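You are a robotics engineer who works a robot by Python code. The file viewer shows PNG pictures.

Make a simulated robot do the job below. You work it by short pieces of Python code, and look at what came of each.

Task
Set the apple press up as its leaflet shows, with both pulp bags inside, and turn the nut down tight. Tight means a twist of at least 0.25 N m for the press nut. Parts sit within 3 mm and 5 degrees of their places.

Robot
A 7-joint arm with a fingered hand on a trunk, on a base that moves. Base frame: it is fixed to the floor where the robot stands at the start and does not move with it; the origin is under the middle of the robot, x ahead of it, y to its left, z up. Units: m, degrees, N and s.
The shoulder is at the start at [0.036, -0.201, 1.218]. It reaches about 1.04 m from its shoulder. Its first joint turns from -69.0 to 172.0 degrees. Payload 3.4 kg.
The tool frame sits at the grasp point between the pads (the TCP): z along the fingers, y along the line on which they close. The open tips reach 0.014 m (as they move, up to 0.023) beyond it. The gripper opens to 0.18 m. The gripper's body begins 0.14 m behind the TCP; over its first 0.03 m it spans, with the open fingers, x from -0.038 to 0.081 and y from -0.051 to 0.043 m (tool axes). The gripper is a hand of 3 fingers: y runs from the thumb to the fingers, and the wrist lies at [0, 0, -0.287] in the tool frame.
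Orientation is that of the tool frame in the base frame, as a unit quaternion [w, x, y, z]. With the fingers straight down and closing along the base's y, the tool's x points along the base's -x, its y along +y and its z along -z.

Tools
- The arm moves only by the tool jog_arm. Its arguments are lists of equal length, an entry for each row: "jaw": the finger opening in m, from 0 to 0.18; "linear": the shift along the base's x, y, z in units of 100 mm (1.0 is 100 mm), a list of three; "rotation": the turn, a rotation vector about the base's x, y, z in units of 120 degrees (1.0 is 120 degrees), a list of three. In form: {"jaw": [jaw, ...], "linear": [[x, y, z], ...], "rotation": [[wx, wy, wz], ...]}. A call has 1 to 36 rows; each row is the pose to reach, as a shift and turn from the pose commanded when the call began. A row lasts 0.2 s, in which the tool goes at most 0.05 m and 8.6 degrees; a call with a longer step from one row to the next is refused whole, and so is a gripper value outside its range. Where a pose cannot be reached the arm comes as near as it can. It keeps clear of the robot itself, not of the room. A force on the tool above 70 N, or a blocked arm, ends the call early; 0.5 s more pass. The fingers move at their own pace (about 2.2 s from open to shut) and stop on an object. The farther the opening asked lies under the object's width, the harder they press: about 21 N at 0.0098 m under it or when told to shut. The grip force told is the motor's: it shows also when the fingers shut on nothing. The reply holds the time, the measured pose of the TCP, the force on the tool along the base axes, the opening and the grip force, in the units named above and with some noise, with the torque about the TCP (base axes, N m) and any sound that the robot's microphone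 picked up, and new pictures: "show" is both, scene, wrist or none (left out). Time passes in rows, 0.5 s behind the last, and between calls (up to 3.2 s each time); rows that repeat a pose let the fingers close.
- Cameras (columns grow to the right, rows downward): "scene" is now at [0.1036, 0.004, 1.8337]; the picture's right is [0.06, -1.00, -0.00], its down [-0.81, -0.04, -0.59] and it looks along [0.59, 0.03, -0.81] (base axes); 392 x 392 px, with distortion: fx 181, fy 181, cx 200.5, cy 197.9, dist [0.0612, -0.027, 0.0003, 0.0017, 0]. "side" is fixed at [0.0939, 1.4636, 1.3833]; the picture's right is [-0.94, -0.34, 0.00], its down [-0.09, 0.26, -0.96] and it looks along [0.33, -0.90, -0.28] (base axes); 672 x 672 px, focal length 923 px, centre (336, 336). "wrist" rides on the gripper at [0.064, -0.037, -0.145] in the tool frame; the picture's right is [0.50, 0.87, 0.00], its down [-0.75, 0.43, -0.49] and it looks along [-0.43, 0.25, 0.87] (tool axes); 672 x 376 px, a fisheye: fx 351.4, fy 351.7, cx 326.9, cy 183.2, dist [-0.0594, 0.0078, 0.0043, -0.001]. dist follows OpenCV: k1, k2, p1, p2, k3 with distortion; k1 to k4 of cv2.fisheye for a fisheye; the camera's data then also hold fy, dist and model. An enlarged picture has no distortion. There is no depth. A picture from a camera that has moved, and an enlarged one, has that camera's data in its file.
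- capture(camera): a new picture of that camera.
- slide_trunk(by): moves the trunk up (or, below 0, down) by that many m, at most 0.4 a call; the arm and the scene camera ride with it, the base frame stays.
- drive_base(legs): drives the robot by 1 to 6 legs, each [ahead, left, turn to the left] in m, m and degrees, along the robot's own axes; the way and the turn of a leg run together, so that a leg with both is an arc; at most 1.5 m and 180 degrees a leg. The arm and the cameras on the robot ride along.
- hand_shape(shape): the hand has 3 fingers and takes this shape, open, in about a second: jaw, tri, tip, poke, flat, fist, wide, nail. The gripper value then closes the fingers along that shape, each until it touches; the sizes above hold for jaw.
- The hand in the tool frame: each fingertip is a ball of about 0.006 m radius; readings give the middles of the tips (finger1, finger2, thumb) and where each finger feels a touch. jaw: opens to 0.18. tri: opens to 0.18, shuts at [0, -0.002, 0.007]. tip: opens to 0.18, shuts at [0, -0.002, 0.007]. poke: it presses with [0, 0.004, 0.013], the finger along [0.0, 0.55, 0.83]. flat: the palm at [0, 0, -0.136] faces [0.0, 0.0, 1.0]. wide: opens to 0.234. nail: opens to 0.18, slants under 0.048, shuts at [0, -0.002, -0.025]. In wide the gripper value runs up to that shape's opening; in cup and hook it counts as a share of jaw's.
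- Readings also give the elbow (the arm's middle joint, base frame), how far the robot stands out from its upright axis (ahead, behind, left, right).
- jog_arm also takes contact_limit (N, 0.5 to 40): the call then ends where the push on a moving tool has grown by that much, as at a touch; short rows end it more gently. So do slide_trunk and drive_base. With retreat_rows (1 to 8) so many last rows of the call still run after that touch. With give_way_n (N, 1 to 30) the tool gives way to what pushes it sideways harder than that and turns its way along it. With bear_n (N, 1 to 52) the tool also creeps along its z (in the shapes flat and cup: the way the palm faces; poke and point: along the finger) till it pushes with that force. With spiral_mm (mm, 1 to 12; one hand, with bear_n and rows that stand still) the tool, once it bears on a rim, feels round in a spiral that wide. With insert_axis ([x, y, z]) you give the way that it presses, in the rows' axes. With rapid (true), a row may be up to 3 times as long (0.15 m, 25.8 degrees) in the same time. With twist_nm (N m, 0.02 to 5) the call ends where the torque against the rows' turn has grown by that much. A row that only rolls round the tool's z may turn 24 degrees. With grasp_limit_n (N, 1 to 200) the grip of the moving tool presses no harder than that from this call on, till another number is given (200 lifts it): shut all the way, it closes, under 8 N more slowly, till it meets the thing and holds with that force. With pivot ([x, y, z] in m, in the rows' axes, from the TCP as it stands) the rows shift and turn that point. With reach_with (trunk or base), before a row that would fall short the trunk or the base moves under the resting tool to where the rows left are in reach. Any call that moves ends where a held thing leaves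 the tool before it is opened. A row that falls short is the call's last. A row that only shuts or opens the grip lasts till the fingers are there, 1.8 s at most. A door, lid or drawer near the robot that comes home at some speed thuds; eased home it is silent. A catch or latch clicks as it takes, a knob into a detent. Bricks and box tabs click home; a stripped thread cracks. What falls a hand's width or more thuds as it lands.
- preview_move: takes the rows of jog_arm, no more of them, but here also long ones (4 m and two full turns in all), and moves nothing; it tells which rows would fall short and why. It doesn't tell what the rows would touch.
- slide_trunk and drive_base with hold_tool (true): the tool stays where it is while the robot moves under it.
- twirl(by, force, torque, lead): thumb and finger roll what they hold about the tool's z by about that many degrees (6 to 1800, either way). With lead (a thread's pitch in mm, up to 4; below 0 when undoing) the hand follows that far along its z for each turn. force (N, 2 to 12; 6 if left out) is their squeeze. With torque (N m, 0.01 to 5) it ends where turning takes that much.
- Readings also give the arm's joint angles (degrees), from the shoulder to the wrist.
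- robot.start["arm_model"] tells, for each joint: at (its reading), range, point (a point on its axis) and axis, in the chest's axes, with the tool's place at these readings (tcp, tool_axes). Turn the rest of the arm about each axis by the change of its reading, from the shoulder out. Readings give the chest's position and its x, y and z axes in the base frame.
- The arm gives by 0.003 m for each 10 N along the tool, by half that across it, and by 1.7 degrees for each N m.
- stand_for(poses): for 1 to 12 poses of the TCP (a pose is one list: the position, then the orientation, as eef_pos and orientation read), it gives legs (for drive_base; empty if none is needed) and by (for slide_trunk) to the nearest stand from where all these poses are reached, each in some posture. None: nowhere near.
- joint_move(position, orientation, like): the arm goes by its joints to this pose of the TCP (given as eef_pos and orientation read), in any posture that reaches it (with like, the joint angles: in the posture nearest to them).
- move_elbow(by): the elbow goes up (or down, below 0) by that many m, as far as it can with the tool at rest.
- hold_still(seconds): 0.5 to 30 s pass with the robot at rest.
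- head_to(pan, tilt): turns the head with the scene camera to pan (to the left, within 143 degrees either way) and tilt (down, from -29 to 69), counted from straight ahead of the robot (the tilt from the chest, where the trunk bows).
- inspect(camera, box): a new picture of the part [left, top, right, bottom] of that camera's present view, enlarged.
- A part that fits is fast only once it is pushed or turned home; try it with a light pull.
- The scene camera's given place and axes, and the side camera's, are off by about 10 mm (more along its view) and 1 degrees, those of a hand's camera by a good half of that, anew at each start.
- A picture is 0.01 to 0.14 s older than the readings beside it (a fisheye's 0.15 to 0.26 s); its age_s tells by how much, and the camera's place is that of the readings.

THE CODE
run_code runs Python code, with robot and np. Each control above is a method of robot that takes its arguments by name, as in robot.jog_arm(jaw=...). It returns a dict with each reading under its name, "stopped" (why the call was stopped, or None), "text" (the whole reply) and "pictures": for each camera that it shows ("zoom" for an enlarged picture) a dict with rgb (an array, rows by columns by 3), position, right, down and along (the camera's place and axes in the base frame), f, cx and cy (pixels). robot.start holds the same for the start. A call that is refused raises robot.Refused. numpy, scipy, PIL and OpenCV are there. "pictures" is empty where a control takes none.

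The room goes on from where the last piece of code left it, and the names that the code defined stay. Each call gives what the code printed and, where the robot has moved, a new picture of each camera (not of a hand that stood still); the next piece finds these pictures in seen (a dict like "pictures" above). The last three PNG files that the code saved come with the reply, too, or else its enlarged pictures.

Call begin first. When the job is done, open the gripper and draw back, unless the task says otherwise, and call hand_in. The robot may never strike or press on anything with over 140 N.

Request:
begin()

```text
The code runs in /workdir/runs/start0.
clock: 0.0
eef_pos: [0.3514, 0.2701, 1.1553]
orientation: [-0.001, 0.0, 1.0, 0.0]
contact_force: [0.8, 0.4, 0.1]
torque: [0.03, 0.0, 0.01]
finger_gap: 0.1799
grasp_force: 0.0
shape: jaw
fingertips: [[0.0826, 0.0482, 0.0076], [-0.0821, 0.048, 0.0068], [-0.0003, -0.096, 0.0067]]
joint angles: [102.6, -16.7, -62.3, 92.6, 101.1, -114.2, 23.9]
elbow: [0.3899, -0.0624, 1.2943]
trunk travel left (down, up): [-0.325, 0.217]
robot x, y, heading: [0.0004, -0.0029, 0.3]
stands out: [0.46, 0.255, 0.327, 0.275]
chest position: [0.0186, -0.0001, 1.2175]
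chest axes: [[0.9985, 0.0, -0.0552], [0.0, 1.0, 0.0003], [0.0552, -0.0003, 0.9985]]
head pan, tilt: [3.2, 53.9]
at 0 s; pictures: scene, wrist, side
```

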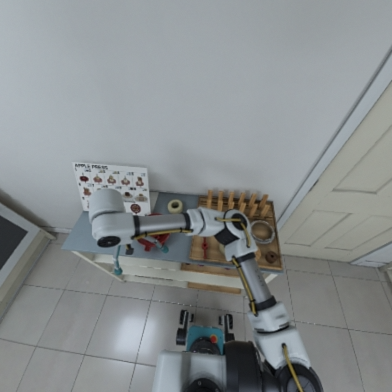

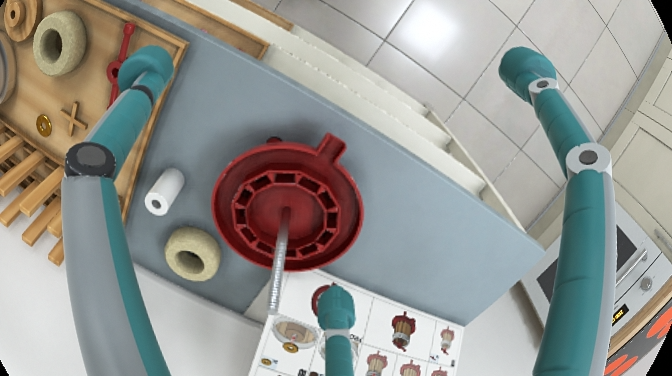

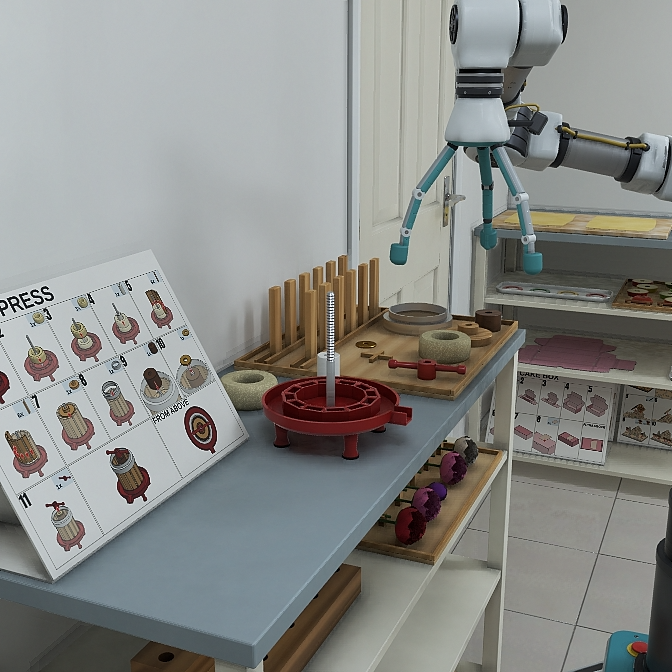

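```python
import PIL.Image as I
print(robot.start.keys())
print(robot.start['arm_model'])
def sv(p,n): I.fromarray(p['rgb']).save(n)
r=robot.inspect(camera='scene',box=[65,150,165,230]); sv(r['pictures']['zoom'],'a.png'); print(r['text'])
r=robot.inspect(camera='side',box=[0,240,260,590]); sv(r['pictures']['zoom'],'b.png')
r=robot.inspect(camera='side',box=[210,230,530,480]); sv(r['pictures']['zoom'],'c.png')
```

```text
dict_keys(['stopped', 'text', 'clock', 'eef_pos', 'orientation', 'contact_force', 'torque', 'finger_gap', 'grasp_force', 'shape', 'fingertips', 'joint angles', 'elbow', 'trunk travel left (down, up)', 'robot x, y, heading', 'stands out', 'chest position', 'chest axes', 'head pan, tilt', 'pictures', 'arm_model'])
{'at': [102.58, -16.66, -62.31, 92.59, 101.14, -114.16, 23.88], 'range': [[-66.0, 170.0], [-23.0, 147.0], [-147.0, 147.0], [2.0, 144.0], [-164.0, 164.0], [-115.0, 115.0], [-172.0, 172.0]], 'point': [[0.0164, -0.1257, 0.0005], [0.0164, -0.2006, 0.0005], [0.1242, -0.1675, 0.0249], [0.3647, -0.063, 0.0946], [0.3496, 0.0423, 0.1459], [0.3155, 0.2707, 0.2429], [0.3187, 0.2707, 0.188]], 'axis': [[0.0, -1.0, 0.0003], [0.2207, -0.0003, -0.9754], [0.9344, 0.2867, 0.2113], [-0.0654, -0.445, 0.8931], [-0.392, 0.8346, 0.3871], [0.913, 0.4046, 0.0521], [0.0572, -0.0004, -0.9984]], 'slides': [False, False, False, False, False, False, False], 'tcp': [0.3319, 0.2706, -0.0439], 'tool_axes': [[-0.9984, 0.0003, -0.0572], [0.0003, 1.0, -0.0004], [0.0572, -0.0004, -0.9984]]}
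4.03 times; it has an f, cx and cy of its own
at 0 s; pictures: a.png, b.png, c.png
```

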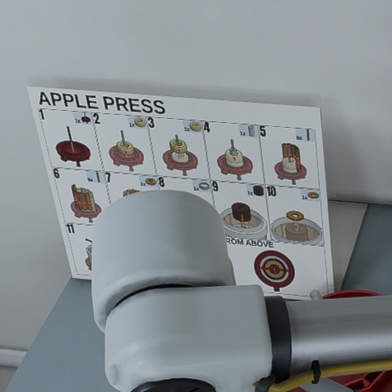

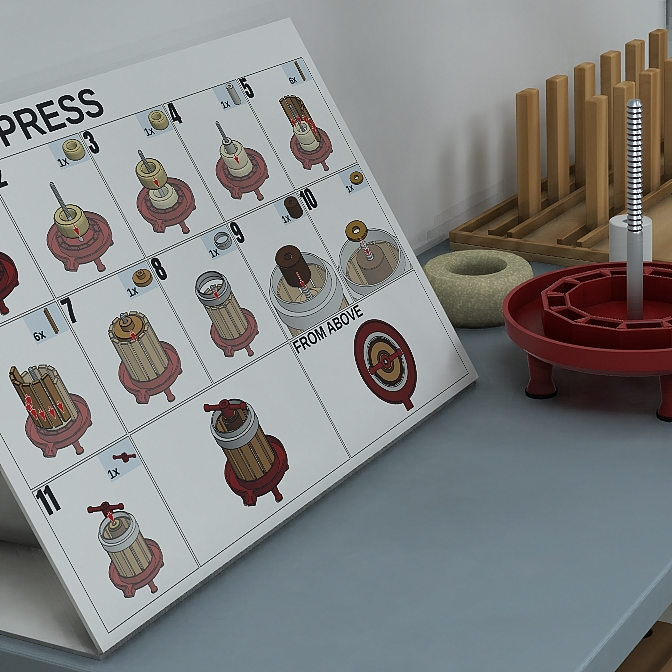

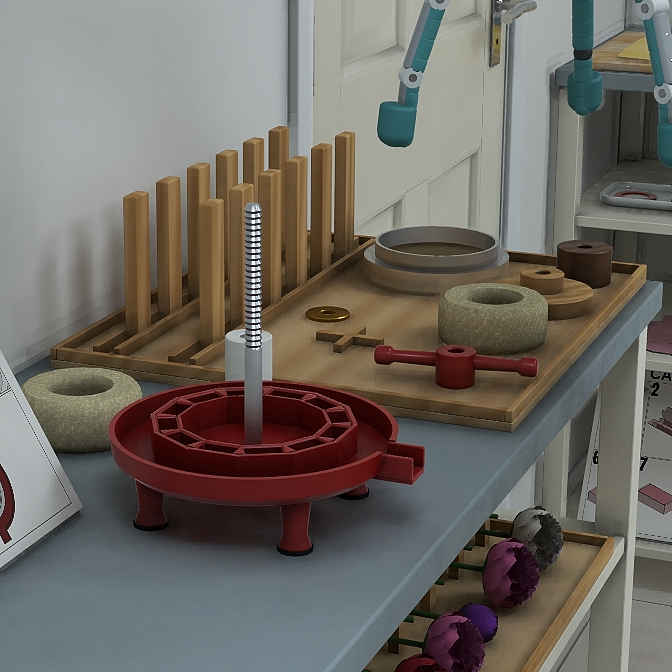

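```python
r=robot.inspect(camera='side',box=[0,270,125,395]); sv(r['pictures']['zoom'],'a.png'); print(r['text'])
r=robot.inspect(camera='side',box=[95,255,235,425]); sv(r['pictures']['zoom'],'b.png')
r=robot.inspect(camera='side',box=[0,380,140,560]); sv(r['pictures']['zoom'],'c.png')
```

```text
5.38 times; it has an f, cx and cy of its own
at 0 s; pictures: a.png, b.png, c.png
```

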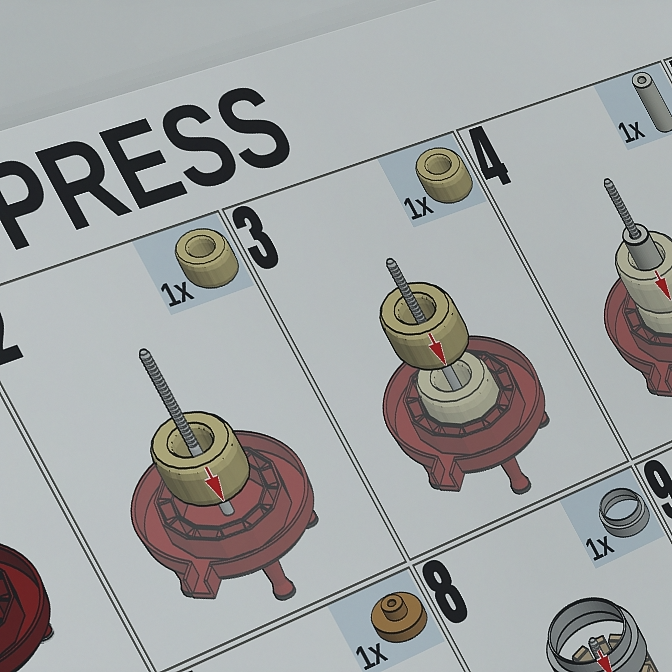

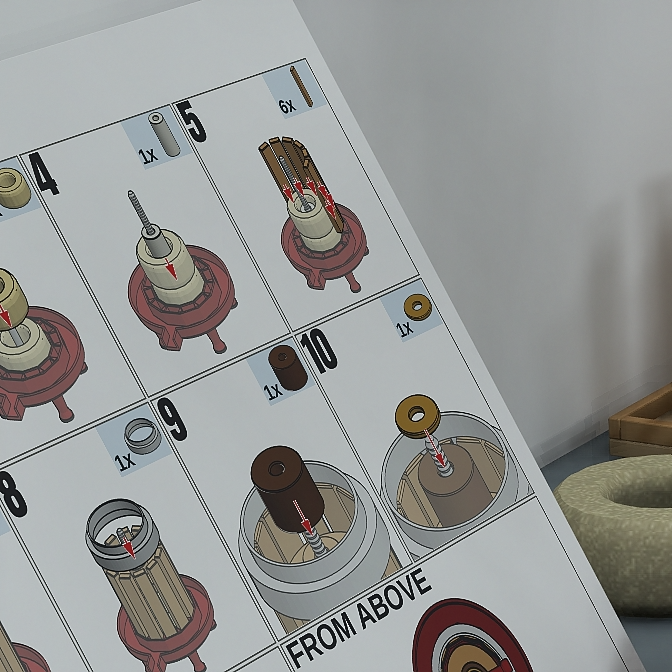

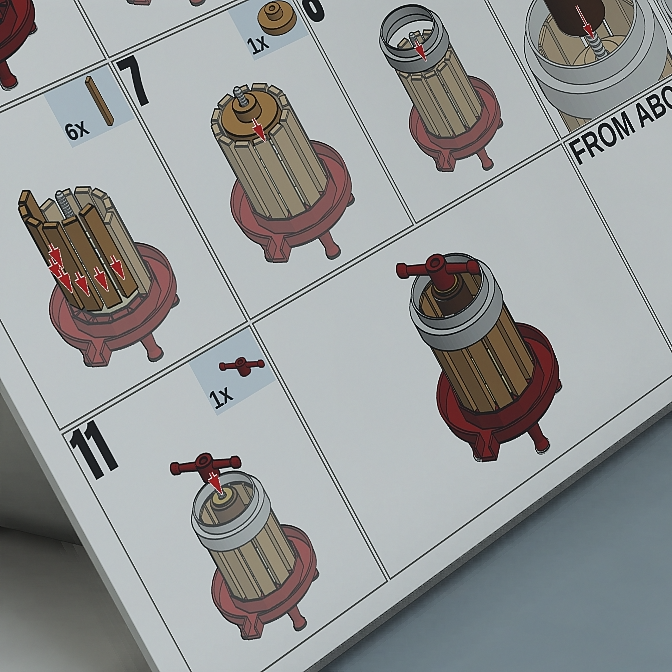

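```python
import cv2
for k,p in robot.start['pictures'].items():
    print(k,{a:(b if a!='rgb' else b.shape) for a,b in p.items()})
print({a:(b if a!='rgb' else b.shape) for a,b in r['pictures']['zoom'].items()})
r=robot.inspect(camera='wrist',box=[200,110,390,320]); sv(r['pictures']['zoom'],'a.png'); print(r['text'])
print({a:(b if a!='rgb' else b.shape) for a,b in r['pictures']['zoom'].items()})
r=robot.inspect(camera='scene',box=[175,175,295,295]); sv(r['pictures']['zoom'],'b.png'); print(r['text'])
import os; print(os.listdir('.'))
```

```text
scene {'position': array([0.1036, 0.004 , 1.8337]), 'right': array([ 5.520e-02, -9.985e-01, -5.000e-04]), 'down': array([-0.8089, -0.0444, -0.5863]), 'along': array([ 0.5854,  0.0327, -0.8101]), 'f': 181.0, 'cx': 200.5, 'cy': 197.9, 'fy': 181.0, 'dist': array([ 0.0612, -0.027 ,  0.0003,  0.0017,  0.    ]), 'model': 'radial', 'age_s': 0.056, 'rgb': (392, 392, 3)}
wrist {'position': array([0.2868, 0.2327, 1.3001]), 'right': array([-0.4993,  0.8665,  0.0014]), 'down': array([0.7547, 0.4341, 0.4919]), 'along': array([ 0.4257,  0.2467, -0.8706]), 'f': 351.4, 'cx': 326.9, 'cy': 183.2, 'fy': 351.7, 'dist': array([-0.0594,  0.0078,  0.0043, -0.001 ]), 'model': 'fisheye', 'age_s': 0.213, 'rgb': (376, 672, 3)}
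side {'position': array([0.0939, 1.4636, 1.3833]), 'right': array([-0.939 , -0.3439,  0.    ]), 'down': array([-0.0948,  0.2588, -0.9613]), 'along': array([ 0.3306, -0.9026, -0.2757]), 'f': 923.2, 'cx': 336.0, 'cy': 336.0, 'age_s': 0.072, 'rgb': (672, 672, 3)}
{'position': array([0.0939, 1.4636, 1.3833]), 'right': array([-0.939 , -0.3439,  0.    ]), 'down': array([-0.0948,  0.2588, -0.9613]), 'along': array([ 0.3306, -0.9026, -0.2757]), 'f': 3446.4, 'cx': 1254.4, 'cy': -164.3, 'age_s': 0.072, 'rgb': (672, 672, 3)}
2.89 times; it has an f, cx and cy of its own
{'position': array([0.2868, 0.2327, 1.3001]), 'right': array([-0.4993,  0.8665,  0.0014]), 'down': array([0.7547, 0.4341, 0.4919]), 'along': array([ 0.4257,  0.2467, -0.8706]), 'f': 1014.2, 'cx': 444.1, 'cy': 226.9, 'age_s': 0.213, 'rgb': (672, 672, 3)}
3.31 times; it has an f, cx and cy of its own
['now.json', '.link', '.new', 'a.png', '.mark', 'c.png', '.shown', 'printed.txt', 'pics', 'b.png']
at 0 s; pictures: a.png, b.png
```

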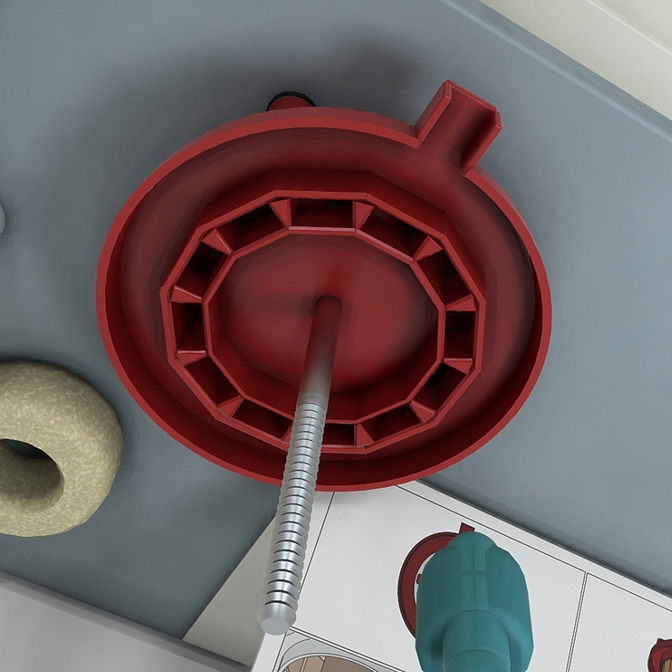

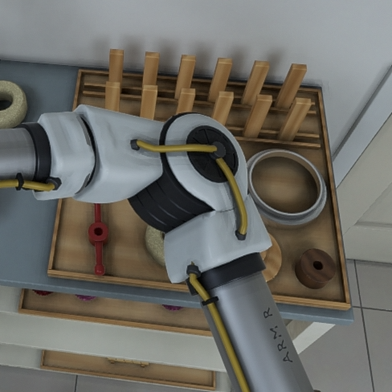

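```python
lib='''
import numpy as np, cv2, PIL.Image as I, PIL.ImageDraw as D
from scipy.spatial.transform import Rotation as Rot
np.set_printoptions(precision=4,suppress=True,linewidth=160)
def sv(p,n): I.fromarray(p['rgb'] if isinstance(p,dict) else p).save(n)
def camR(p):
    M=np.array([p['right'],p['down'],p['along']],float).T
    u,s,vt=np.linalg.svd(M); return u@vt
def KK(p): return np.array([[p['f'],0,p['cx']],[0,p.get('fy',p['f']),p['cy']],[0,0,1.]])
def nray(p,u,v):
    m=p.get('model'); uv=np.array([[[u,v]]],float)
    if m=='fisheye': x=cv2.fisheye.undistortPoints(uv,KK(p),np.array(p['dist'],float))[0,0]
    elif m=='radial': x=cv2.undistortPoints(uv,KK(p),np.array(p['dist'],float))[0,0]
    else: x=np.array([(u-p['cx'])/p['f'],(v-p['cy'])/p['f']])
    d=np.array([x[0],x[1],1.]); return d/np.linalg.norm(d)
def ray(p,u,v): return np.array(p['position'],float), camR(p)@nray(p,u,v)
def proj(p,X):
    X=np.atleast_2d(np.array(X,float)); c=(X-p['position'])@camR(p); m=p.get('model')
    if m=='fisheye':
        r=np.hypot(c[:,0],c[:,1])+1e-12; th=np.arctan2(r,c[:,2]); k=p['dist']
        td=th*(1+k[0]*th**2+k[1]*th**4+k[2]*th**6+k[3]*th**8)
        return np.stack([p['cx']+p['f']*td*c[:,0]/r,p['cy']+p['fy']*td*c[:,1]/r],1)
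    if m=='radial': return cv2.projectPoints(c,np.zeros(3),np.zeros(3),KK(p),np.array(p['dist'],float))[0][:,0]
    return np.stack([p['cx']+p['f']*c[:,0]/c[:,2],p['cy']+p['f']*c[:,1]/c[:,2]],1)
def onz(p,u,v,z):
    o,d=ray(p,u,v); return o+d*(z-o[2])/d[2]
def tri(obs):
    A=np.zeros((3,3));b=np.zeros(3);rs=[]
    for p,u,v in obs:
        o,d=ray(p,u,v);M=np.eye(3)-np.outer(d,d);A+=M;b+=M@o;rs.append((o,M))
    X=np.linalg.solve(A,b); return X,np.array([np.linalg.norm(M@(X-o)) for o,M in rs])
def q2R(q): return Rot.from_quat([q[1],q[2],q[3],q[0]]).as_matrix()
def R2q(R):
    q=Rot.from_matrix(R).as_quat(); return [float(q[3]),float(q[0]),float(q[1]),float(q[2])]
def Rz(a): return Rot.from_euler('z',a,degrees=True).as_matrix()
def Rx(a): return Rot.from_euler('x',a,degrees=True).as_matrix()
def Ry(a): return Rot.from_euler('y',a,degrees=True).as_matrix()
R0=np.diag([-1.,1,-1])
def Rd(a): return Rz(a)@R0
'''
open('lib.py','w').write(lib); exec(lib)
P0=robot.start['pictures']; w=P0['wrist']; s=P0['side']; sc=P0['scene']
print('spindle top',tri([(w,274,310),(s,331,294)]))
print('spindle foot',tri([(w,286,210),(s,331,404)]))
print('sleeve top',tri([(w,156,204),(s,328,355)]))
print('bag1 top',tri([(w,192,257),(s,248,377),(sc,175,205)]))
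print('bag2 top',tri([(w,53,47),(s,445,336)]))
print('washer',tri([(w,44,125),(s,366,344)]))
print('nut',tri([(w,116,73),(s,427,362)]))
print('table corner',tri([(w,545,250),(s,252,648),(sc,61,248)]))
```

```text
spindle top (array([0.5237, 0.3149, 1.0934]), array([0.0027, 0.0027]))
spindle foot (array([0.5249, 0.3113, 0.9314]), array([0.0016, 0.0016]))
sleeve top (array([0.5899, 0.1538, 0.9528]), array([0.0035, 0.0035]))
bag1 top (array([0.7037, 0.2085, 0.913 ]), array([0.0172, 0.0045, 0.0152]))
bag2 top (array([ 0.4603, -0.0825,  0.9336]), array([0.0065, 0.0065]))
washer (array([ 0.6121, -0.103 ,  0.898 ]), array([0.0048, 0.0048]))
nut (array([0.4618, 0.0312, 0.9185]), array([0.0054, 0.0054]))
table corner (array([0.4225, 0.7869, 0.8681]), array([0.0131, 0.0032, 0.0126]))
at 0 s; pictures: none, as the robot has not moved
```

```python
lib2='''
S={'r':None,'jaw':0.18}
def upd(r):
    if 'eef_pos' in r: S['r']=r
    return r
def cur():
    r=S['r']; return np.array(r['eef_pos'],float), q2R(r['orientation'])
def yawof(R):
    M=R@R0.T; return np.degrees(np.arctan2(M[1,0],M[0,0]))
def st(r=None,tips=False):
    r=r or S['r']; R=q2R(r['orientation'])
    print('t',r['clock'],'pos',r['eef_pos'],'yaw %.1f'%yawof(R),'z',R[:,2].round(3),'F',r['contact_force'],'T',r['torque'],'gap',r['finger_gap'],'gf',r['grasp_force'],'stop',r['stopped'])
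    print('   q',r['joint angles'],{k:v for k,v in r.items() if k not in KNOWN})
    if tips: print('   tips',r['fingertips'])
KNOWN=['stopped','text','clock','eef_pos','orientation','contact_force','torque','finger_gap','grasp_force','shape','fingertips','joint angles','elbow','trunk travel left (down, up)','robot x, y, heading','stands out','chest position','chest axes','head pan, tilt','pictures']
def rows(dp,rv,jaw,step=0.03,astep=7.0,hold=0):
    dp=np.array(dp,float); rv=np.array(rv,float)
    n=int(max(1,np.ceil(np.linalg.norm(dp)/step-1e-9),np.ceil(np.degrees(np.linalg.norm(rv))/astep-1e-9)))
    L=[(dp*(i+1)/n*10).tolist() for i in range(n)]; W=[(np.degrees(rv)*(i+1)/n/120).tolist() for i in range(n)]
    L+= [L[-1]]*hold; W+=[W[-1]]*hold
    return dict(jaw=[float(jaw)]*len(L),linear=L,rotation=W)
def rel(dp=(0,0,0),rv=(0,0,0),jaw=None,step=0.03,astep=7.0,hold=0,**k):
    if jaw is not None: S['jaw']=jaw
    return upd(robot.jog_arm(**rows(dp,np.radians(rv),S['jaw'],step,astep,hold),**k))
def delta(p,R):
    p0,Rc=cur(); dp=np.zeros(3) if p is None else np.array(p,float)-p0
    rv=np.zeros(3) if R is None else Rot.from_matrix(R@Rc.T).as_rotvec()
    return dp,rv
def go(p=None,R=None,jaw=None,step=0.03,astep=7.0,hold=0,**k):
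    dp,rv=delta(p,R); return rel(dp,np.degrees(rv),jaw,step,astep,hold,**k)
def pv(p=None,R=None,step=0.04):
    dp,rv=delta(p,R); r=robot.preview_move(**rows(dp,rv,S['jaw'],step,8.0)); print(r['text']); return r
def still(t=0.5): return upd(robot.hold_still(seconds=t))
def cap(c): return robot.capture(camera=c)['pictures'][c]
def zoom(c,box): return robot.inspect(camera=c,box=[int(round(b)) for b in box])['pictures']['zoom']
'''
open('lib2.py','w').write(lib2); exec(lib2)
upd(robot.start)
r=upd(robot.slide_trunk(by=0.15)); print(r['text'])
for i in range(5): r=still(); st(); print(r['robot x, y, heading'],r['chest position'])
```

```text
clock: 2.3
eef_pos: [0.3513, 0.2697, 1.3041]
orientation: [-0.001, 0.0, 1.0, 0.0]
contact_force: [-0.5, 0.8, 0.7]
torque: [-0.02, 0.0, 0.02]
finger_gap: 0.1799
grasp_force: 0.1
shape: jaw
fingertips: [[0.0826, 0.0482, 0.0076], [-0.0821, 0.048, 0.0068], [-0.0003, -0.096, 0.0067]]
joint angles: [98.3, -16.8, -62.1, 90.8, 99.0, -115.1, 21.6]
elbow: [0.3767, -0.0662, 1.4387]
trunk travel left (down, up): [-0.475, 0.067]
robot x, y, heading: [0.0004, -0.0029, 0.3]
stands out: [0.445, 0.255, 0.327, 0.275]
chest position: [0.0042, -0.0004, 1.3701]
chest axes: [[1.0, 0.0, -0.0048], [0.0, 1.0, 0.0002], [0.0048, -0.0002, 1.0]]
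head pan, tilt: [3.2, 53.9]
t 2.8 pos [0.352, 0.2716, 1.3047] yaw 0.0 z [-0.002  0.    -1.   ] F [0.1, 0.6, 0.2] T [0.02, 0.01, 0.0] gap 0.1799 gf 0.1 stop None
   q [98.4, -16.8, -62.0, 90.8, 99.1, -115.2, 21.6] {'mean force': [-0.33, 0.17, -0.13]}
[0.0004, -0.0029, 0.3] [0.0044, -0.0005, 1.3699]
t 3.3 pos [0.352, 0.2716, 1.3049] yaw 0.0 z [-0.002  0.    -1.   ] F [0.6, -0.3, -0.3] T [0.0, 0.03, -0.03] gap 0.1799 gf 0.0 stop None
   q [98.5, -16.8, -62.0, 90.8, 99.1, -115.2, 21.6] {'mean force': [-0.07, -0.06, 0.35]}
[0.0004, -0.0029, 0.3] [0.0044, -0.0005, 1.37]
t 3.8 pos [0.352, 0.2716, 1.3049] yaw 0.0 z [-0.002  0.    -1.   ] F [-0.4, -0.1, 0.6] T [0.0, 0.04, 0.0] gap 0.1799 gf 0.0 stop None
   q [98.5, -16.8, -62.0, 90.8, 99.1, -115.2, 21.6] {'mean force': [-0.14, -0.17, -0.08]}
[0.0004, -0.0029, 0.3] [0.0044, -0.0005, 1.37]
t 4.3 pos [0.352, 0.2716, 1.3049] yaw 0.0 z [-0.002  0.    -1.   ] F [-0.6, -0.9, -0.2] T [-0.05, -0.01, 0.0] gap 0.1799 gf 0.0 stop None
   q [98.5, -16.8, -62.0, 90.8, 99.1, -115.2, 21.6] {'mean force': [-0.31, -0.31, 0.06]}
[0.0004, -0.0029, 0.3] [0.0044, -0.0005, 1.37]
t 4.8 pos [0.352, 0.2716, 1.305] yaw 0.0 z [-0.002  0.    -1.   ] F [-0.2, -0.1, -0.5] T [0.0, 0.0, 0.05] gap 0.1799 gf 0.0 stop None
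   q [98.5, -16.8, -62.0, 90.8, 99.1, -115.2, 21.6] {'mean force': [0.05, -0.24, -0.2]}
[0.0004, -0.0029, 0.3] [0.0044, -0.0005, 1.37]
at 5 s; pictures: scene, wrist, side
```

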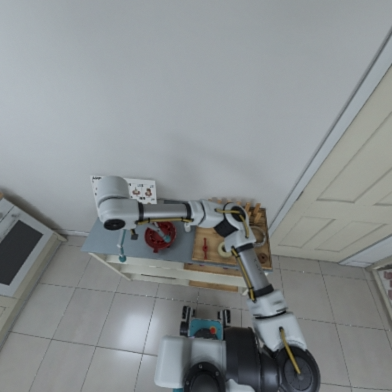

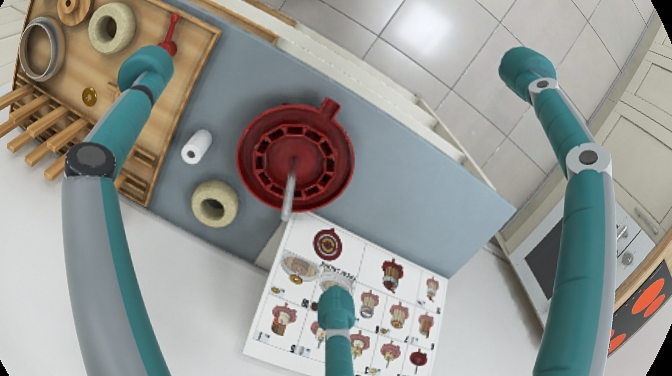

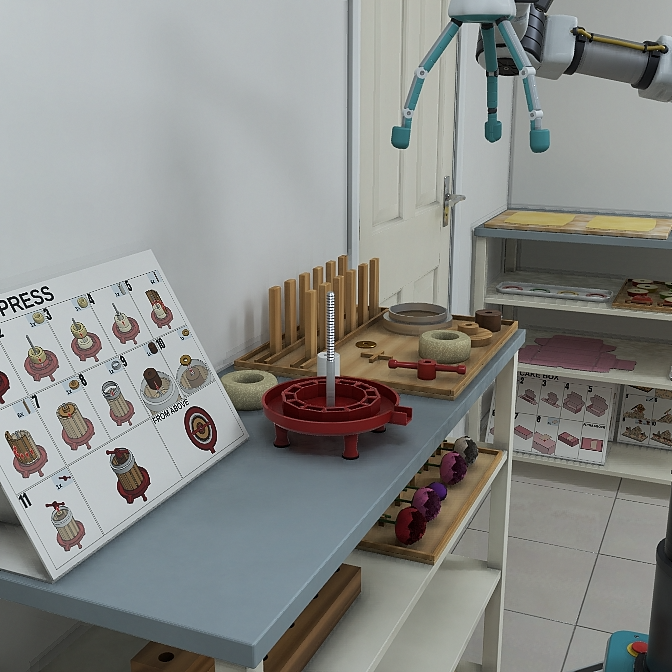

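```python
AM=robot.start['arm_model']
lib3='''
def fk(q):
    R=np.eye(3);t=np.zeros(3);pts=[]
    for a0,qq,p,ax in zip(AM['at'],q,AM['point'],AM['axis']):
        p=np.array(p);ax=np.array(ax)/np.linalg.norm(ax)
        pts.append(R@p+t)
        Ri=Rot.from_rotvec(ax*np.radians(qq-a0)).as_matrix(); ti=p-Ri@p
        t=R@ti+t;R=R@Ri
    return R@np.array(AM['tcp'])+t,R@np.array(AM['tool_axes']).T,np.array(pts)
'''
exec(lib3); open('lib3.py','w').write(lib3)
r=S['r'];C=np.array(r['chest axes']).T;c=np.array(r['chest position'])
p,R,pts=fk(r['joint angles']);print(C@p+c,r['eef_pos']);print(pts@C.T+c)
print(np.linalg.norm(pts[3]-pts[1]),np.linalg.norm(pts[5]-pts[3]))
w2=seen['wrist']
for uv in [(275,289),(374,259),(309,291),(363,265)]:
    print(uv,onz(s,*uv,1.04))
print(onz(sc,210,192,1.04),onz(sc,266,196,1.04))
def pose(p,a): return list(p)+R2q(Rd(a))
for ps in ([pose([0.524,0.313,0.96],0),pose([0.524,0.313,1.28],0),pose([0.78,-0.33,1.02],0),pose([0.78,-0.03,1.02],0),pose([0.78,-0.33,1.2],0)],
           [pose([0.524,0.313,0.96],0),pose([0.524,0.313,1.28],0),pose([0.70,0.21,0.9],0)]):
    print(robot.stand_for(poses=ps)['text'])
```

```text
[0.3489 0.2703 1.3065] [0.352, 0.2716, 1.305]
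[[ 0.0208 -0.1262  1.3704]
 [ 0.0208 -0.2011  1.3704]
 [ 0.1301 -0.1677  1.3865]
 [ 0.3749 -0.0627  1.4378]
 [ 0.3672  0.0425  1.4908]
 [ 0.3482  0.2701  1.5937]
 [ 0.3484  0.2702  1.5387]]
0.38613658634589815 0.3685044218662967
(275, 289) [0.6957 0.1113 1.04  ]
(374, 259) [ 0.6205 -0.1843  1.04  ]
(309, 291) [0.6381 0.1054 1.04  ]
(363, 265) [ 0.6222 -0.1235  1.04  ]
[ 0.7203 -0.0143  1.04  ] [ 0.7092 -0.3166  1.04  ]
legs: [[0.075, 0.0, 0.0], [0.0, 0.0, 30.0]]
by: 0.0
legs: [[0.075, 0.15, 0.0], [0.0, 0.0, 15.0]]
by: -0.1
at 5 s; pictures: scene, wrist, side
```

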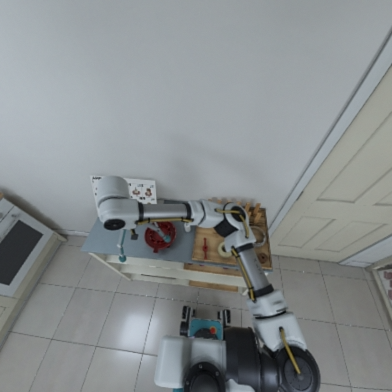

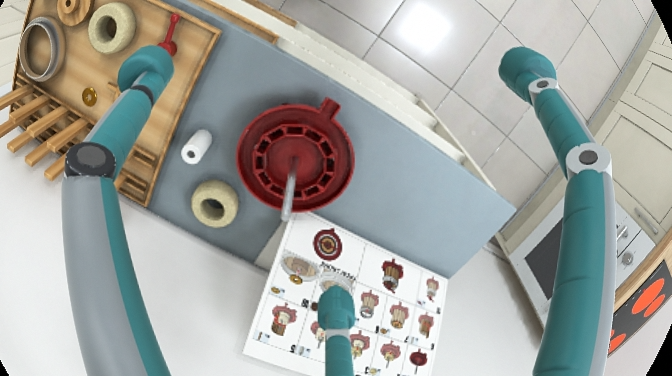

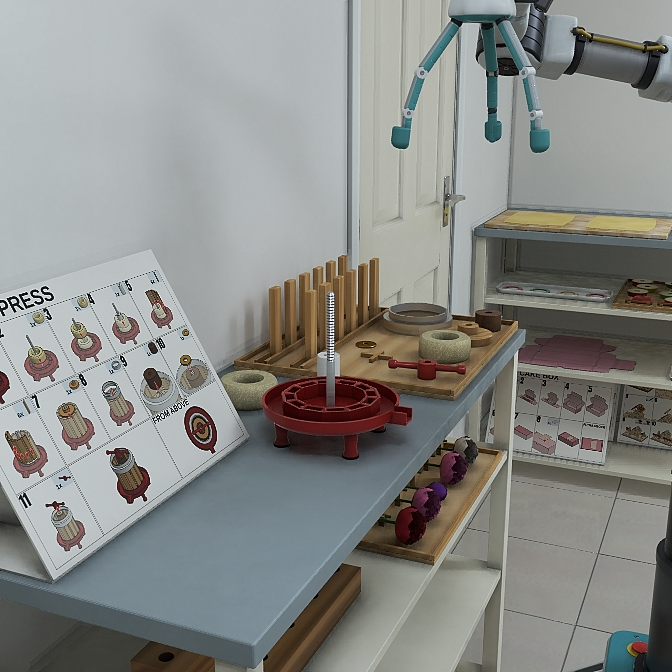

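```python
z=zoom('scene',[140,250,280,390]); sv(z,'a.png')
sc=seen['scene']
for uv in [(184,306),(228,312),(181,335),(230,340)]:
    print(uv,onz(sc,*uv,0.1),onz(sc,*uv,0.2))
for uv in [(83,250),(183,263),(271,272)]: print(onz(sc,*uv,0.87))
```

```text
(184, 306) [0.2332 0.1617 0.1   ] [0.224  0.1534 0.2   ]
(228, 312) [ 0.2117 -0.2255  0.1   ] [ 0.2036 -0.2133  0.2   ]
(181, 335) [0.0332 0.1642 0.1   ] [0.0346 0.1557 0.2   ]
(230, 340) [ 0.0249 -0.2336  0.1   ] [ 0.0267 -0.221   0.2   ]
[0.4284 0.7537 0.87  ]
[0.3785 0.1274 0.87  ]
[ 0.3594 -0.387   0.87  ]
at 5 s; pictures: a.png
```

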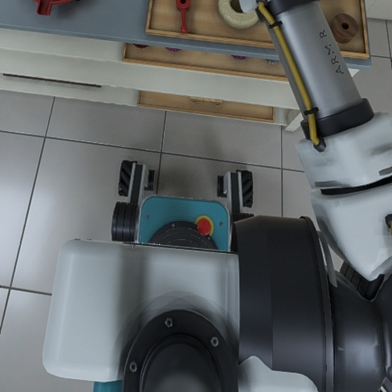

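```python
w=seen['wrist']
for uv in [(514,209),(420,139),(330,80),(250,37)]: print(onz(w,*uv,0.87))
r=upd(robot.drive_base(legs=[[-0.015,0.10,0],[0,0,35]])); print(r['text'])
```

```text
[0.4157 0.797  0.87  ]
[0.4034 0.4988 0.87  ]
[0.3946 0.3026 0.87  ]
[0.3924 0.1482 0.87  ]
clock: 8.6
eef_pos: [0.1043, 0.5468, 1.2982]
orientation: [0.003, -0.297, 0.955, -0.01]
contact_force: [-0.4, 0.1, -0.9]
torque: [0.1, -0.14, -0.02]
finger_gap: 0.1799
grasp_force: 0.1
shape: jaw
fingertips: [[0.0826, 0.0482, 0.0076], [-0.0821, 0.048, 0.0068], [-0.0003, -0.096, 0.0067]]
joint angles: [97.9, -14.5, -61.2, 94.2, 100.0, -115.5, 22.8]
elbow: [0.3408, 0.2533, 1.4334]
trunk travel left (down, up): [-0.476, 0.066]
robot x, y, heading: [-0.0142, 0.1024, 34.6]
stands out: [0.453, 0.29, 0.353, 0.252]
chest position: [-0.0386, 0.1401, 1.3695]
chest axes: [[0.8235, 0.5673, -0.006], [-0.5672, 0.823, -0.032], [-0.0132, 0.0297, 0.9995]]
head pan, tilt: [3.2, 53.9]
at 9 s; pictures: scene, wrist, side
```

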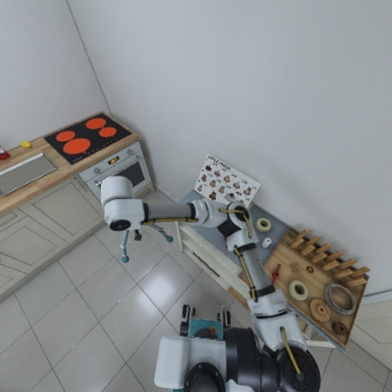

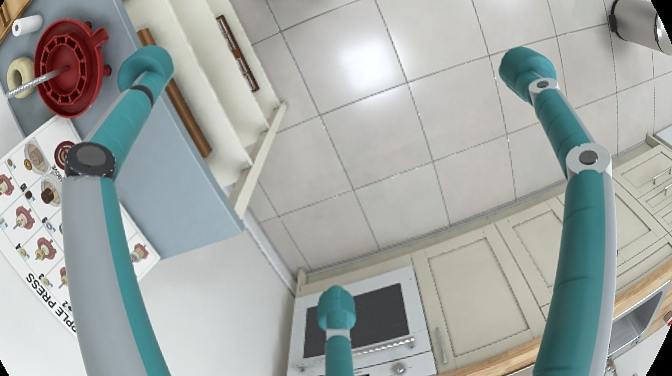

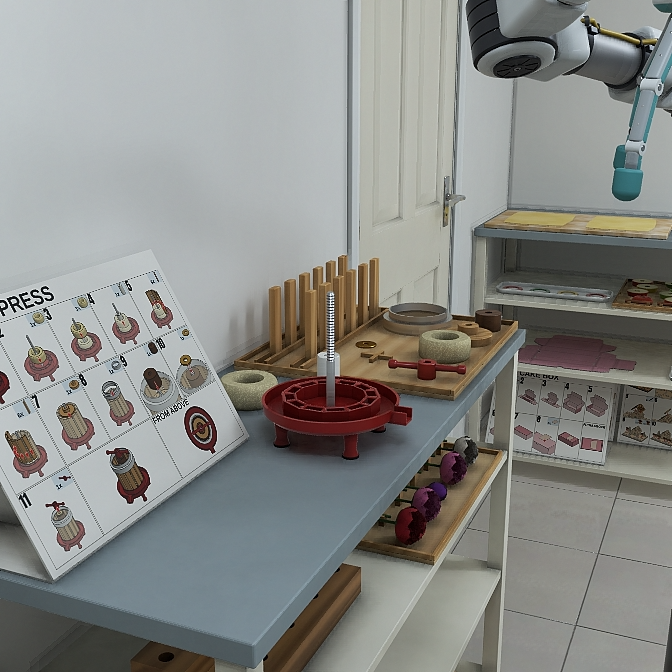

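```python
for i in range(3):
    r=still(1.0); st(); print(r['robot x, y, heading'],r['chest position'],r['chest axes'])
sv(zoom('scene',[140,230,300,390]),'a.png')
```

```text
t 9.6 pos [0.1267, 0.5133, 1.3066] yaw 34.2 z [ 0.001  0.002 -1.   ] F [-0.8, 1.3, 0.4] T [0.01, -0.01, 0.02] gap 0.1799 gf 0.0 stop None
   q [97.6, -13.4, -60.8, 95.9, 100.4, -115.6, 23.7] {'mean force': [-0.09, -0.08, 0.06]}
[-0.0143, 0.1023, 34.4] [-0.0184, 0.1115, 1.3705] [[0.8237, 0.567, -0.0052], [-0.567, 0.8236, -0.0093], [-0.0009, 0.0106, 0.9999]]
t 10.6 pos [0.1462, 0.4875, 1.3112] yaw 34.3 z [-0.015  0.022 -1.   ] F [1.6, 1.1, 0.9] T [-0.09, 0.22, 0.01] gap 0.1799 gf 0.0 stop None
   q [98.0, -15.1, -61.4, 93.2, 99.7, -115.4, 22.6] {'mean force': [-0.1, -0.14, -0.01]}
[-0.0078, 0.0956, 34.6] [0.0078, 0.0746, 1.3706] [[0.8237, 0.567, -0.0049], [-0.5668, 0.8236, 0.0203], [0.0156, -0.0139, 0.9998]]
t 11.6 pos [0.1447, 0.488, 1.3114] yaw 34.4 z [-0.019  0.021 -1.   ] F [-0.1, 1.1, 0.5] T [-0.06, 0.19, 0.01] gap 0.1799 gf 0.1 stop None
   q [98.7, -18.1, -62.5, 89.0, 98.7, -115.0, 21.2] {'mean force': [0.07, -0.16, 0.21]}
[-0.011, 0.0955, 34.5] [0.0168, 0.0596, 1.3693] [[0.8237, 0.567, -0.005], [-0.5665, 0.8233, 0.0345], [0.0236, -0.0256, 0.9994]]
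at 12 s; pictures: scene, wrist, side, a.png
```

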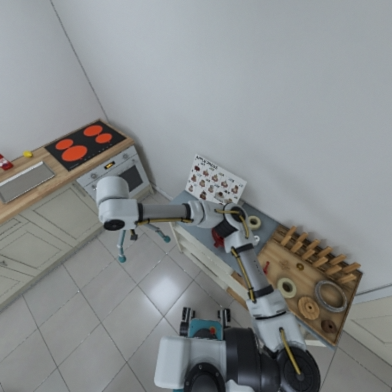

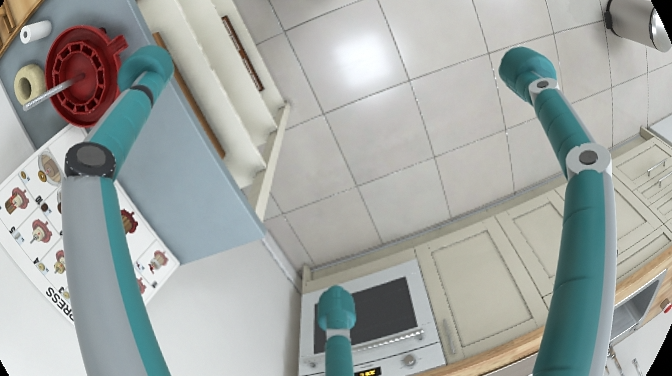

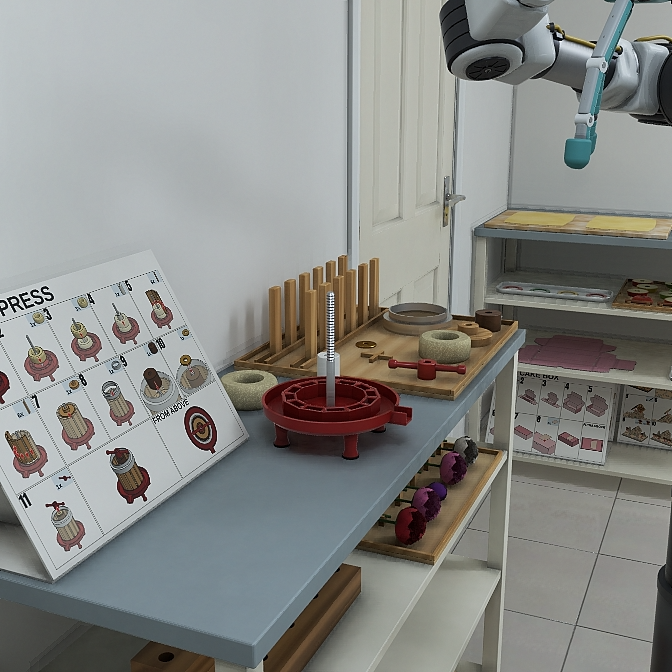

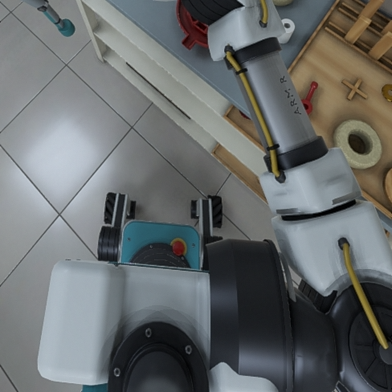

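```python
for i in range(16):
    r=still(1.0); print(r['clock'],r['eef_pos'],r['robot x, y, heading'],r['chest position'],r['chest axes'][2])
```

```text
12.6 [0.1214, 0.5161, 1.3051] [-0.0206, 0.1021, 34.7] [0.0028, 0.0783, 1.3686] [0.0168, -0.0158, 0.9997]
13.6 [0.0958, 0.5482, 1.297] [-0.0159, 0.107, 34.8] [-0.0242, 0.1166, 1.3708] [-0.0003, 0.0077, 1.0]
14.6 [0.087, 0.5632, 1.2937] [-0.024, 0.1096, 34.4] [-0.0432, 0.1441, 1.3688] [-0.0138, 0.0275, 0.9995]
15.6 [0.1013, 0.5472, 1.2965] [-0.0194, 0.1025, 34.8] [-0.038, 0.1421, 1.3694] [-0.0125, 0.0284, 0.9995]
16.6 [0.1286, 0.5107, 1.3049] [-0.0149, 0.1014, 34.6] [-0.0153, 0.1083, 1.3699] [0.0013, 0.0088, 1.0]
17.6 [0.1473, 0.4866, 1.3114] [-0.0133, 0.0954, 34.6] [0.0095, 0.0718, 1.3708] [0.0173, -0.016, 0.9997]
18.6 [0.142, 0.4899, 1.3103] [-0.0128, 0.0956, 35.0] [0.0155, 0.0612, 1.3688] [0.0237, -0.0254, 0.9994]
19.6 [0.118, 0.5201, 1.3053] [-0.0198, 0.1023, 34.6] [0.0011, 0.0831, 1.3705] [0.0149, -0.013, 0.9998]
20.6 [0.0934, 0.5536, 1.2969] [-0.0237, 0.1078, 34.4] [-0.0277, 0.1219, 1.3699] [-0.0029, 0.0112, 0.9999]
21.6 [0.0869, 0.5627, 1.2943] [-0.0242, 0.1081, 34.4] [-0.0447, 0.146, 1.3698] [-0.0147, 0.0289, 0.9995]
22.6 [0.1055, 0.5424, 1.2995] [-0.0183, 0.1047, 34.6] [-0.0358, 0.1371, 1.3689] [-0.0109, 0.0262, 0.9996]
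23.6 [0.1323, 0.5066, 1.3076] [-0.0125, 0.0972, 34.5] [-0.0096, 0.1014, 1.3696] [0.0043, 0.0042, 1.0]
24.6 [0.1471, 0.4841, 1.312] [-0.0095, 0.0947, 34.5] [0.0128, 0.0662, 1.369] [0.0196, -0.0193, 0.9996]
25.6 [0.1383, 0.4945, 1.3088] [-0.0147, 0.0954, 34.6] [0.0145, 0.0626, 1.3692] [0.0231, -0.0245, 0.9994]
26.6 [0.1116, 0.5268, 1.3029] [-0.0176, 0.1039, 34.5] [-0.0054, 0.0904, 1.3692] [0.0116, -0.0086, 0.9999]
27.6 [0.0906, 0.5576, 1.2947] [-0.0228, 0.1078, 34.7] [-0.0311, 0.1288, 1.3709] [-0.0062, 0.016, 0.9999]
at 28 s; pictures: scene, wrist, side
```

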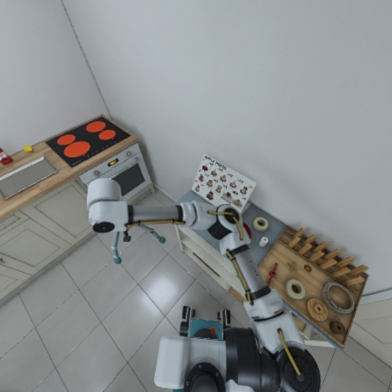

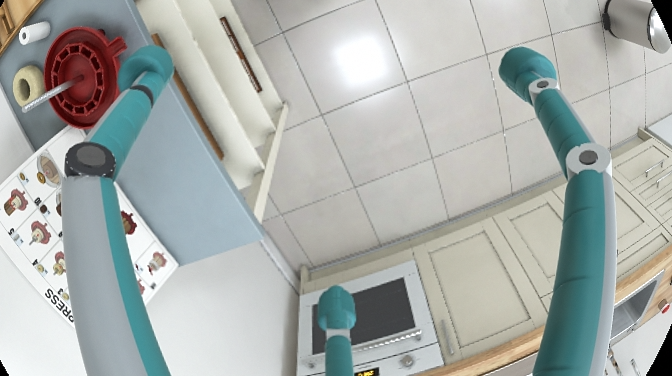

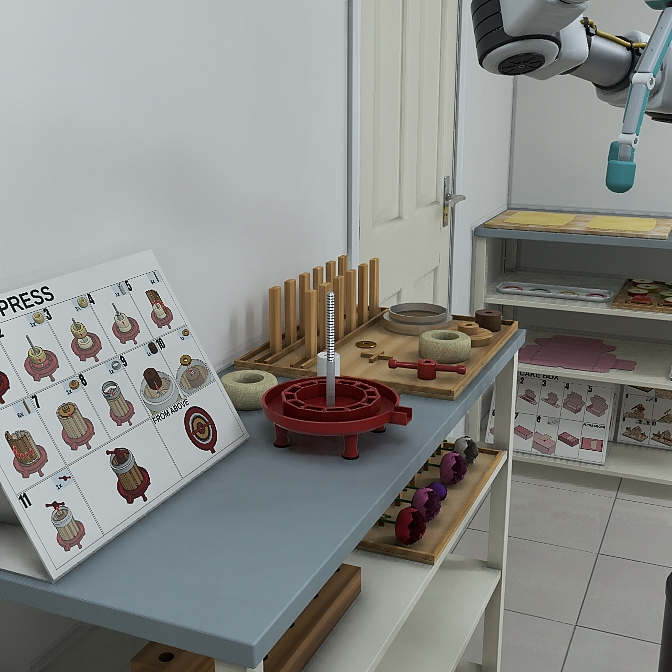

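```python
r=upd(robot.slide_trunk(by=-0.15)); st()
for i in range(12):
    r=still(0.5); print(r['clock'],r['eef_pos'],r['robot x, y, heading'],r['chest position'],r['chest axes'][2])
```

```text
t 30.1 pos [0.0939, 0.5523, 1.1464] yaw 34.8 z [ 0.016 -0.024 -1.   ] F [-0.4, -1.1, -0.4] T [0.05, -0.18, 0.0] gap 0.1799 gf 0.0 stop None
   q [101.9, -19.4, -62.9, 89.8, 99.5, -114.7, 23.3] {}
30.6 [0.1423, 0.4913, 1.1616] [-0.0157, 0.0922, 34.5] [0.0225, 0.0766, 1.2207] [0.0601, 0.0064, 0.9982]
31.1 [0.1028, 0.544, 1.149] [-0.0152, 0.1, 34.6] [-0.0225, 0.1424, 1.2208] [0.029, 0.0521, 0.9982]
31.6 [0.1133, 0.5279, 1.153] [-0.0179, 0.1041, 34.7] [0.0058, 0.1024, 1.2205] [0.05, 0.0206, 0.9985]
32.1 [0.1347, 0.5028, 1.1595] [-0.0156, 0.0972, 34.6] [0.0079, 0.0969, 1.2216] [0.0493, 0.0227, 0.9985]
32.6 [0.0935, 0.5528, 1.1456] [-0.0197, 0.1078, 34.5] [-0.0223, 0.1406, 1.2216] [0.0303, 0.0486, 0.9984]
33.1 [0.1328, 0.5038, 1.1587] [-0.0175, 0.0968, 34.4] [0.0162, 0.0841, 1.221] [0.0576, 0.0098, 0.9983]
33.7 [0.1167, 0.526, 1.1534] [-0.0218, 0.1028, 34.5] [-0.0112, 0.1259, 1.2221] [0.0367, 0.0412, 0.9985]
34.2 [0.1038, 0.5383, 1.1501] [-0.0192, 0.1078, 34.7] [-0.0082, 0.1178, 1.221] [0.0415, 0.0326, 0.9986]
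34.7 [0.1357, 0.5007, 1.1585] [-0.0126, 0.094, 34.5] [0.0134, 0.0901, 1.2217] [0.0538, 0.0157, 0.9984]
35.2 [0.1013, 0.5448, 1.1473] [-0.0229, 0.1028, 34.5] [-0.0188, 0.1361, 1.2209] [0.032, 0.0471, 0.9984]
35.7 [0.1207, 0.5174, 1.1539] [-0.0172, 0.0998, 34.5] [0.0082, 0.0975, 1.2216] [0.0518, 0.0182, 0.9985]
36.2 [0.1241, 0.5159, 1.157] [-0.0137, 0.0982, 34.9] [-0.0, 0.1108, 1.2205] [0.0437, 0.0307, 0.9986]
at 36 s; pictures: scene, wrist, side
```

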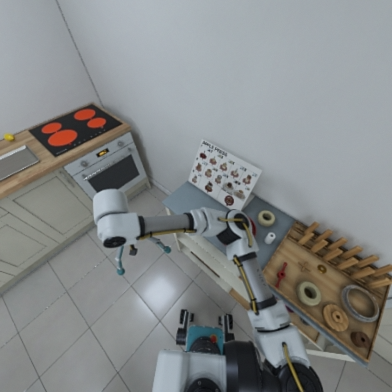

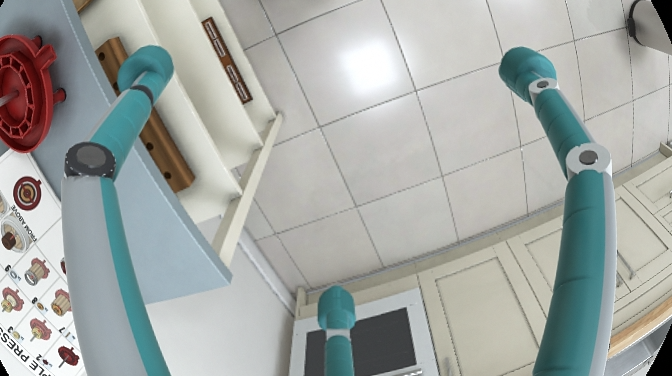

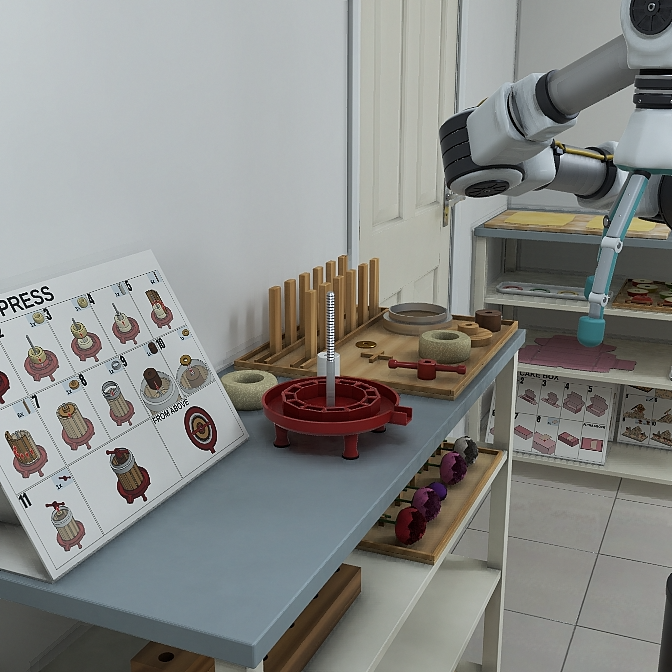

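```python
def amp(n=8):
    a=[]
    for i in range(n):
        r=still(0.5); a.append(r['eef_pos']+r['chest position'])
    a=np.array(a); print(r['clock'],'ptp',np.ptp(a,axis=0),'mean',a.mean(0))
for k in range(3):
    still(15); amp()
```

```text
55.3 ptp [0. 0. 0. 0. 0. 0.] mean [ 0.1169  0.5244  1.1545 -0.0025  0.1114  1.2208]
74.4 ptp [0. 0. 0. 0. 0. 0.] mean [ 0.1169  0.5244  1.1545 -0.0025  0.1114  1.2208]
93.5 ptp [0. 0. 0. 0. 0. 0.] mean [ 0.1169  0.5244  1.1545 -0.0025  0.1114  1.2208]
at 93 s; pictures: scene, wrist, side
```

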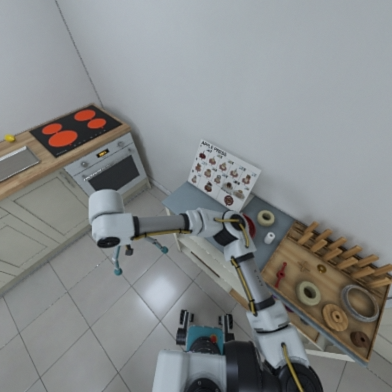

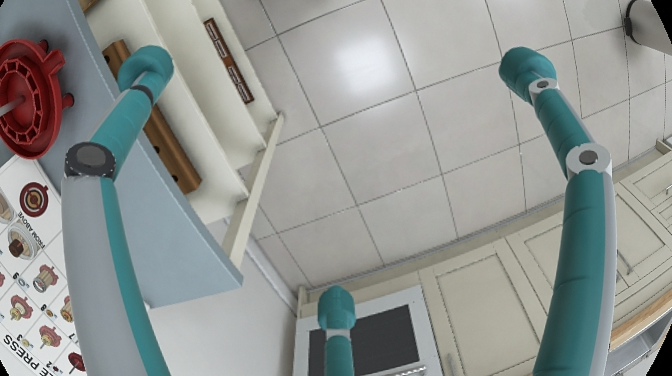

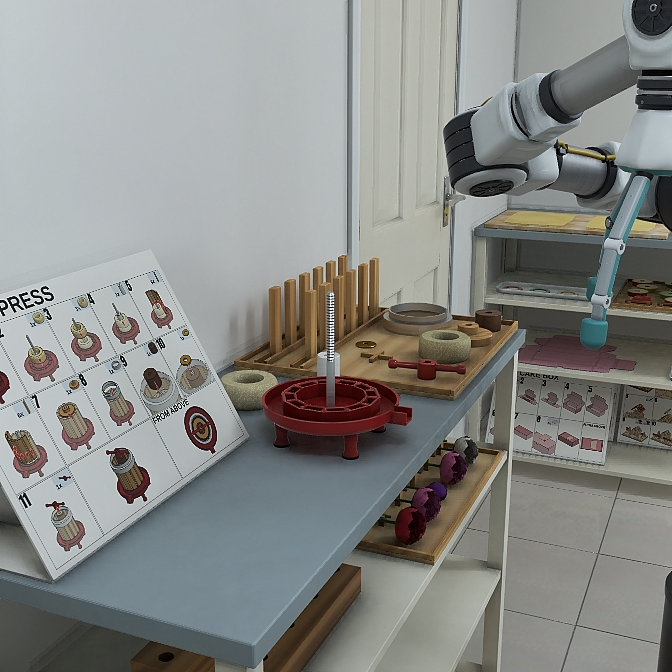

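```python
lib4='''
def rows(dp,rv,jaw,step=0.03,astep=7.0,hold=0):
    dp=np.array(dp,float); rv=np.array(rv,float)
    d=np.linalg.norm(dp); a=np.degrees(np.linalg.norm(rv))
    n=int(max(1,np.ceil(d/step-1e-9),np.ceil(a/astep-1e-9)))
    if d>0.02 and step>=0.012:
        n=int(min(36-hold,max(np.ceil(n*1.57),6))); s=(1-np.cos(np.pi*np.arange(1,n+1)/n))/2
        if np.diff(np.r_[0,s]).max()*a>8.5 or np.diff(np.r_[0,s]).max()*d>0.049:
            v=np.minimum(1,np.minimum(np.arange(1,n+1),np.arange(n,0,-1))/5.); s=np.cumsum(v)/v.sum()
    else:
        n=min(n,36-hold); s=np.arange(1,n+1)/n
    L=[(dp*x*10).tolist() for x in s]; W=[(np.degrees(rv)*x/120).tolist() for x in s]
    L+= [L[-1]]*hold; W+=[W[-1]]*hold
    return dict(jaw=[float(jaw)]*len(L),linear=L,rotation=W)
def settle(tol=0.0003,n=30):
    p=np.array(S['r']['eef_pos'])
    for i in range(n):
        r=still(0.5); q=np.array(r['eef_pos'])
        if np.linalg.norm(q-p)<tol: break
        p=q
    if i>3: print('settled after',i+1)
    return r
'''
exec(lib4); open('lib4.py','w').write(lib4)
r=upd(robot.slide_trunk(by=0.08)); settle(); st()
pv([0.45,0.31,1.22],Rd(0))
```

```text
t 95.9 pos [0.1177, 0.5242, 1.2338] yaw 34.7 z [ 0.006 -0.    -1.   ] F [0.5, 0.4, 0.0] T [0.0, 0.05, -0.01] gap 0.1799 gf 0.1 stop None
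   q [99.0, -17.2, -62.1, 91.3, 98.9, -115.3, 22.4] {'mean force': [0.05, -0.2, -0.24]}
every row is in reach
fingertips at the last pose, as now bent (base frame): [[0.365, 0.358, 1.214], [0.531, 0.358, 1.214], [0.448, 0.214, 1.214]]
at 96 s; pictures: scene, wrist, side
```

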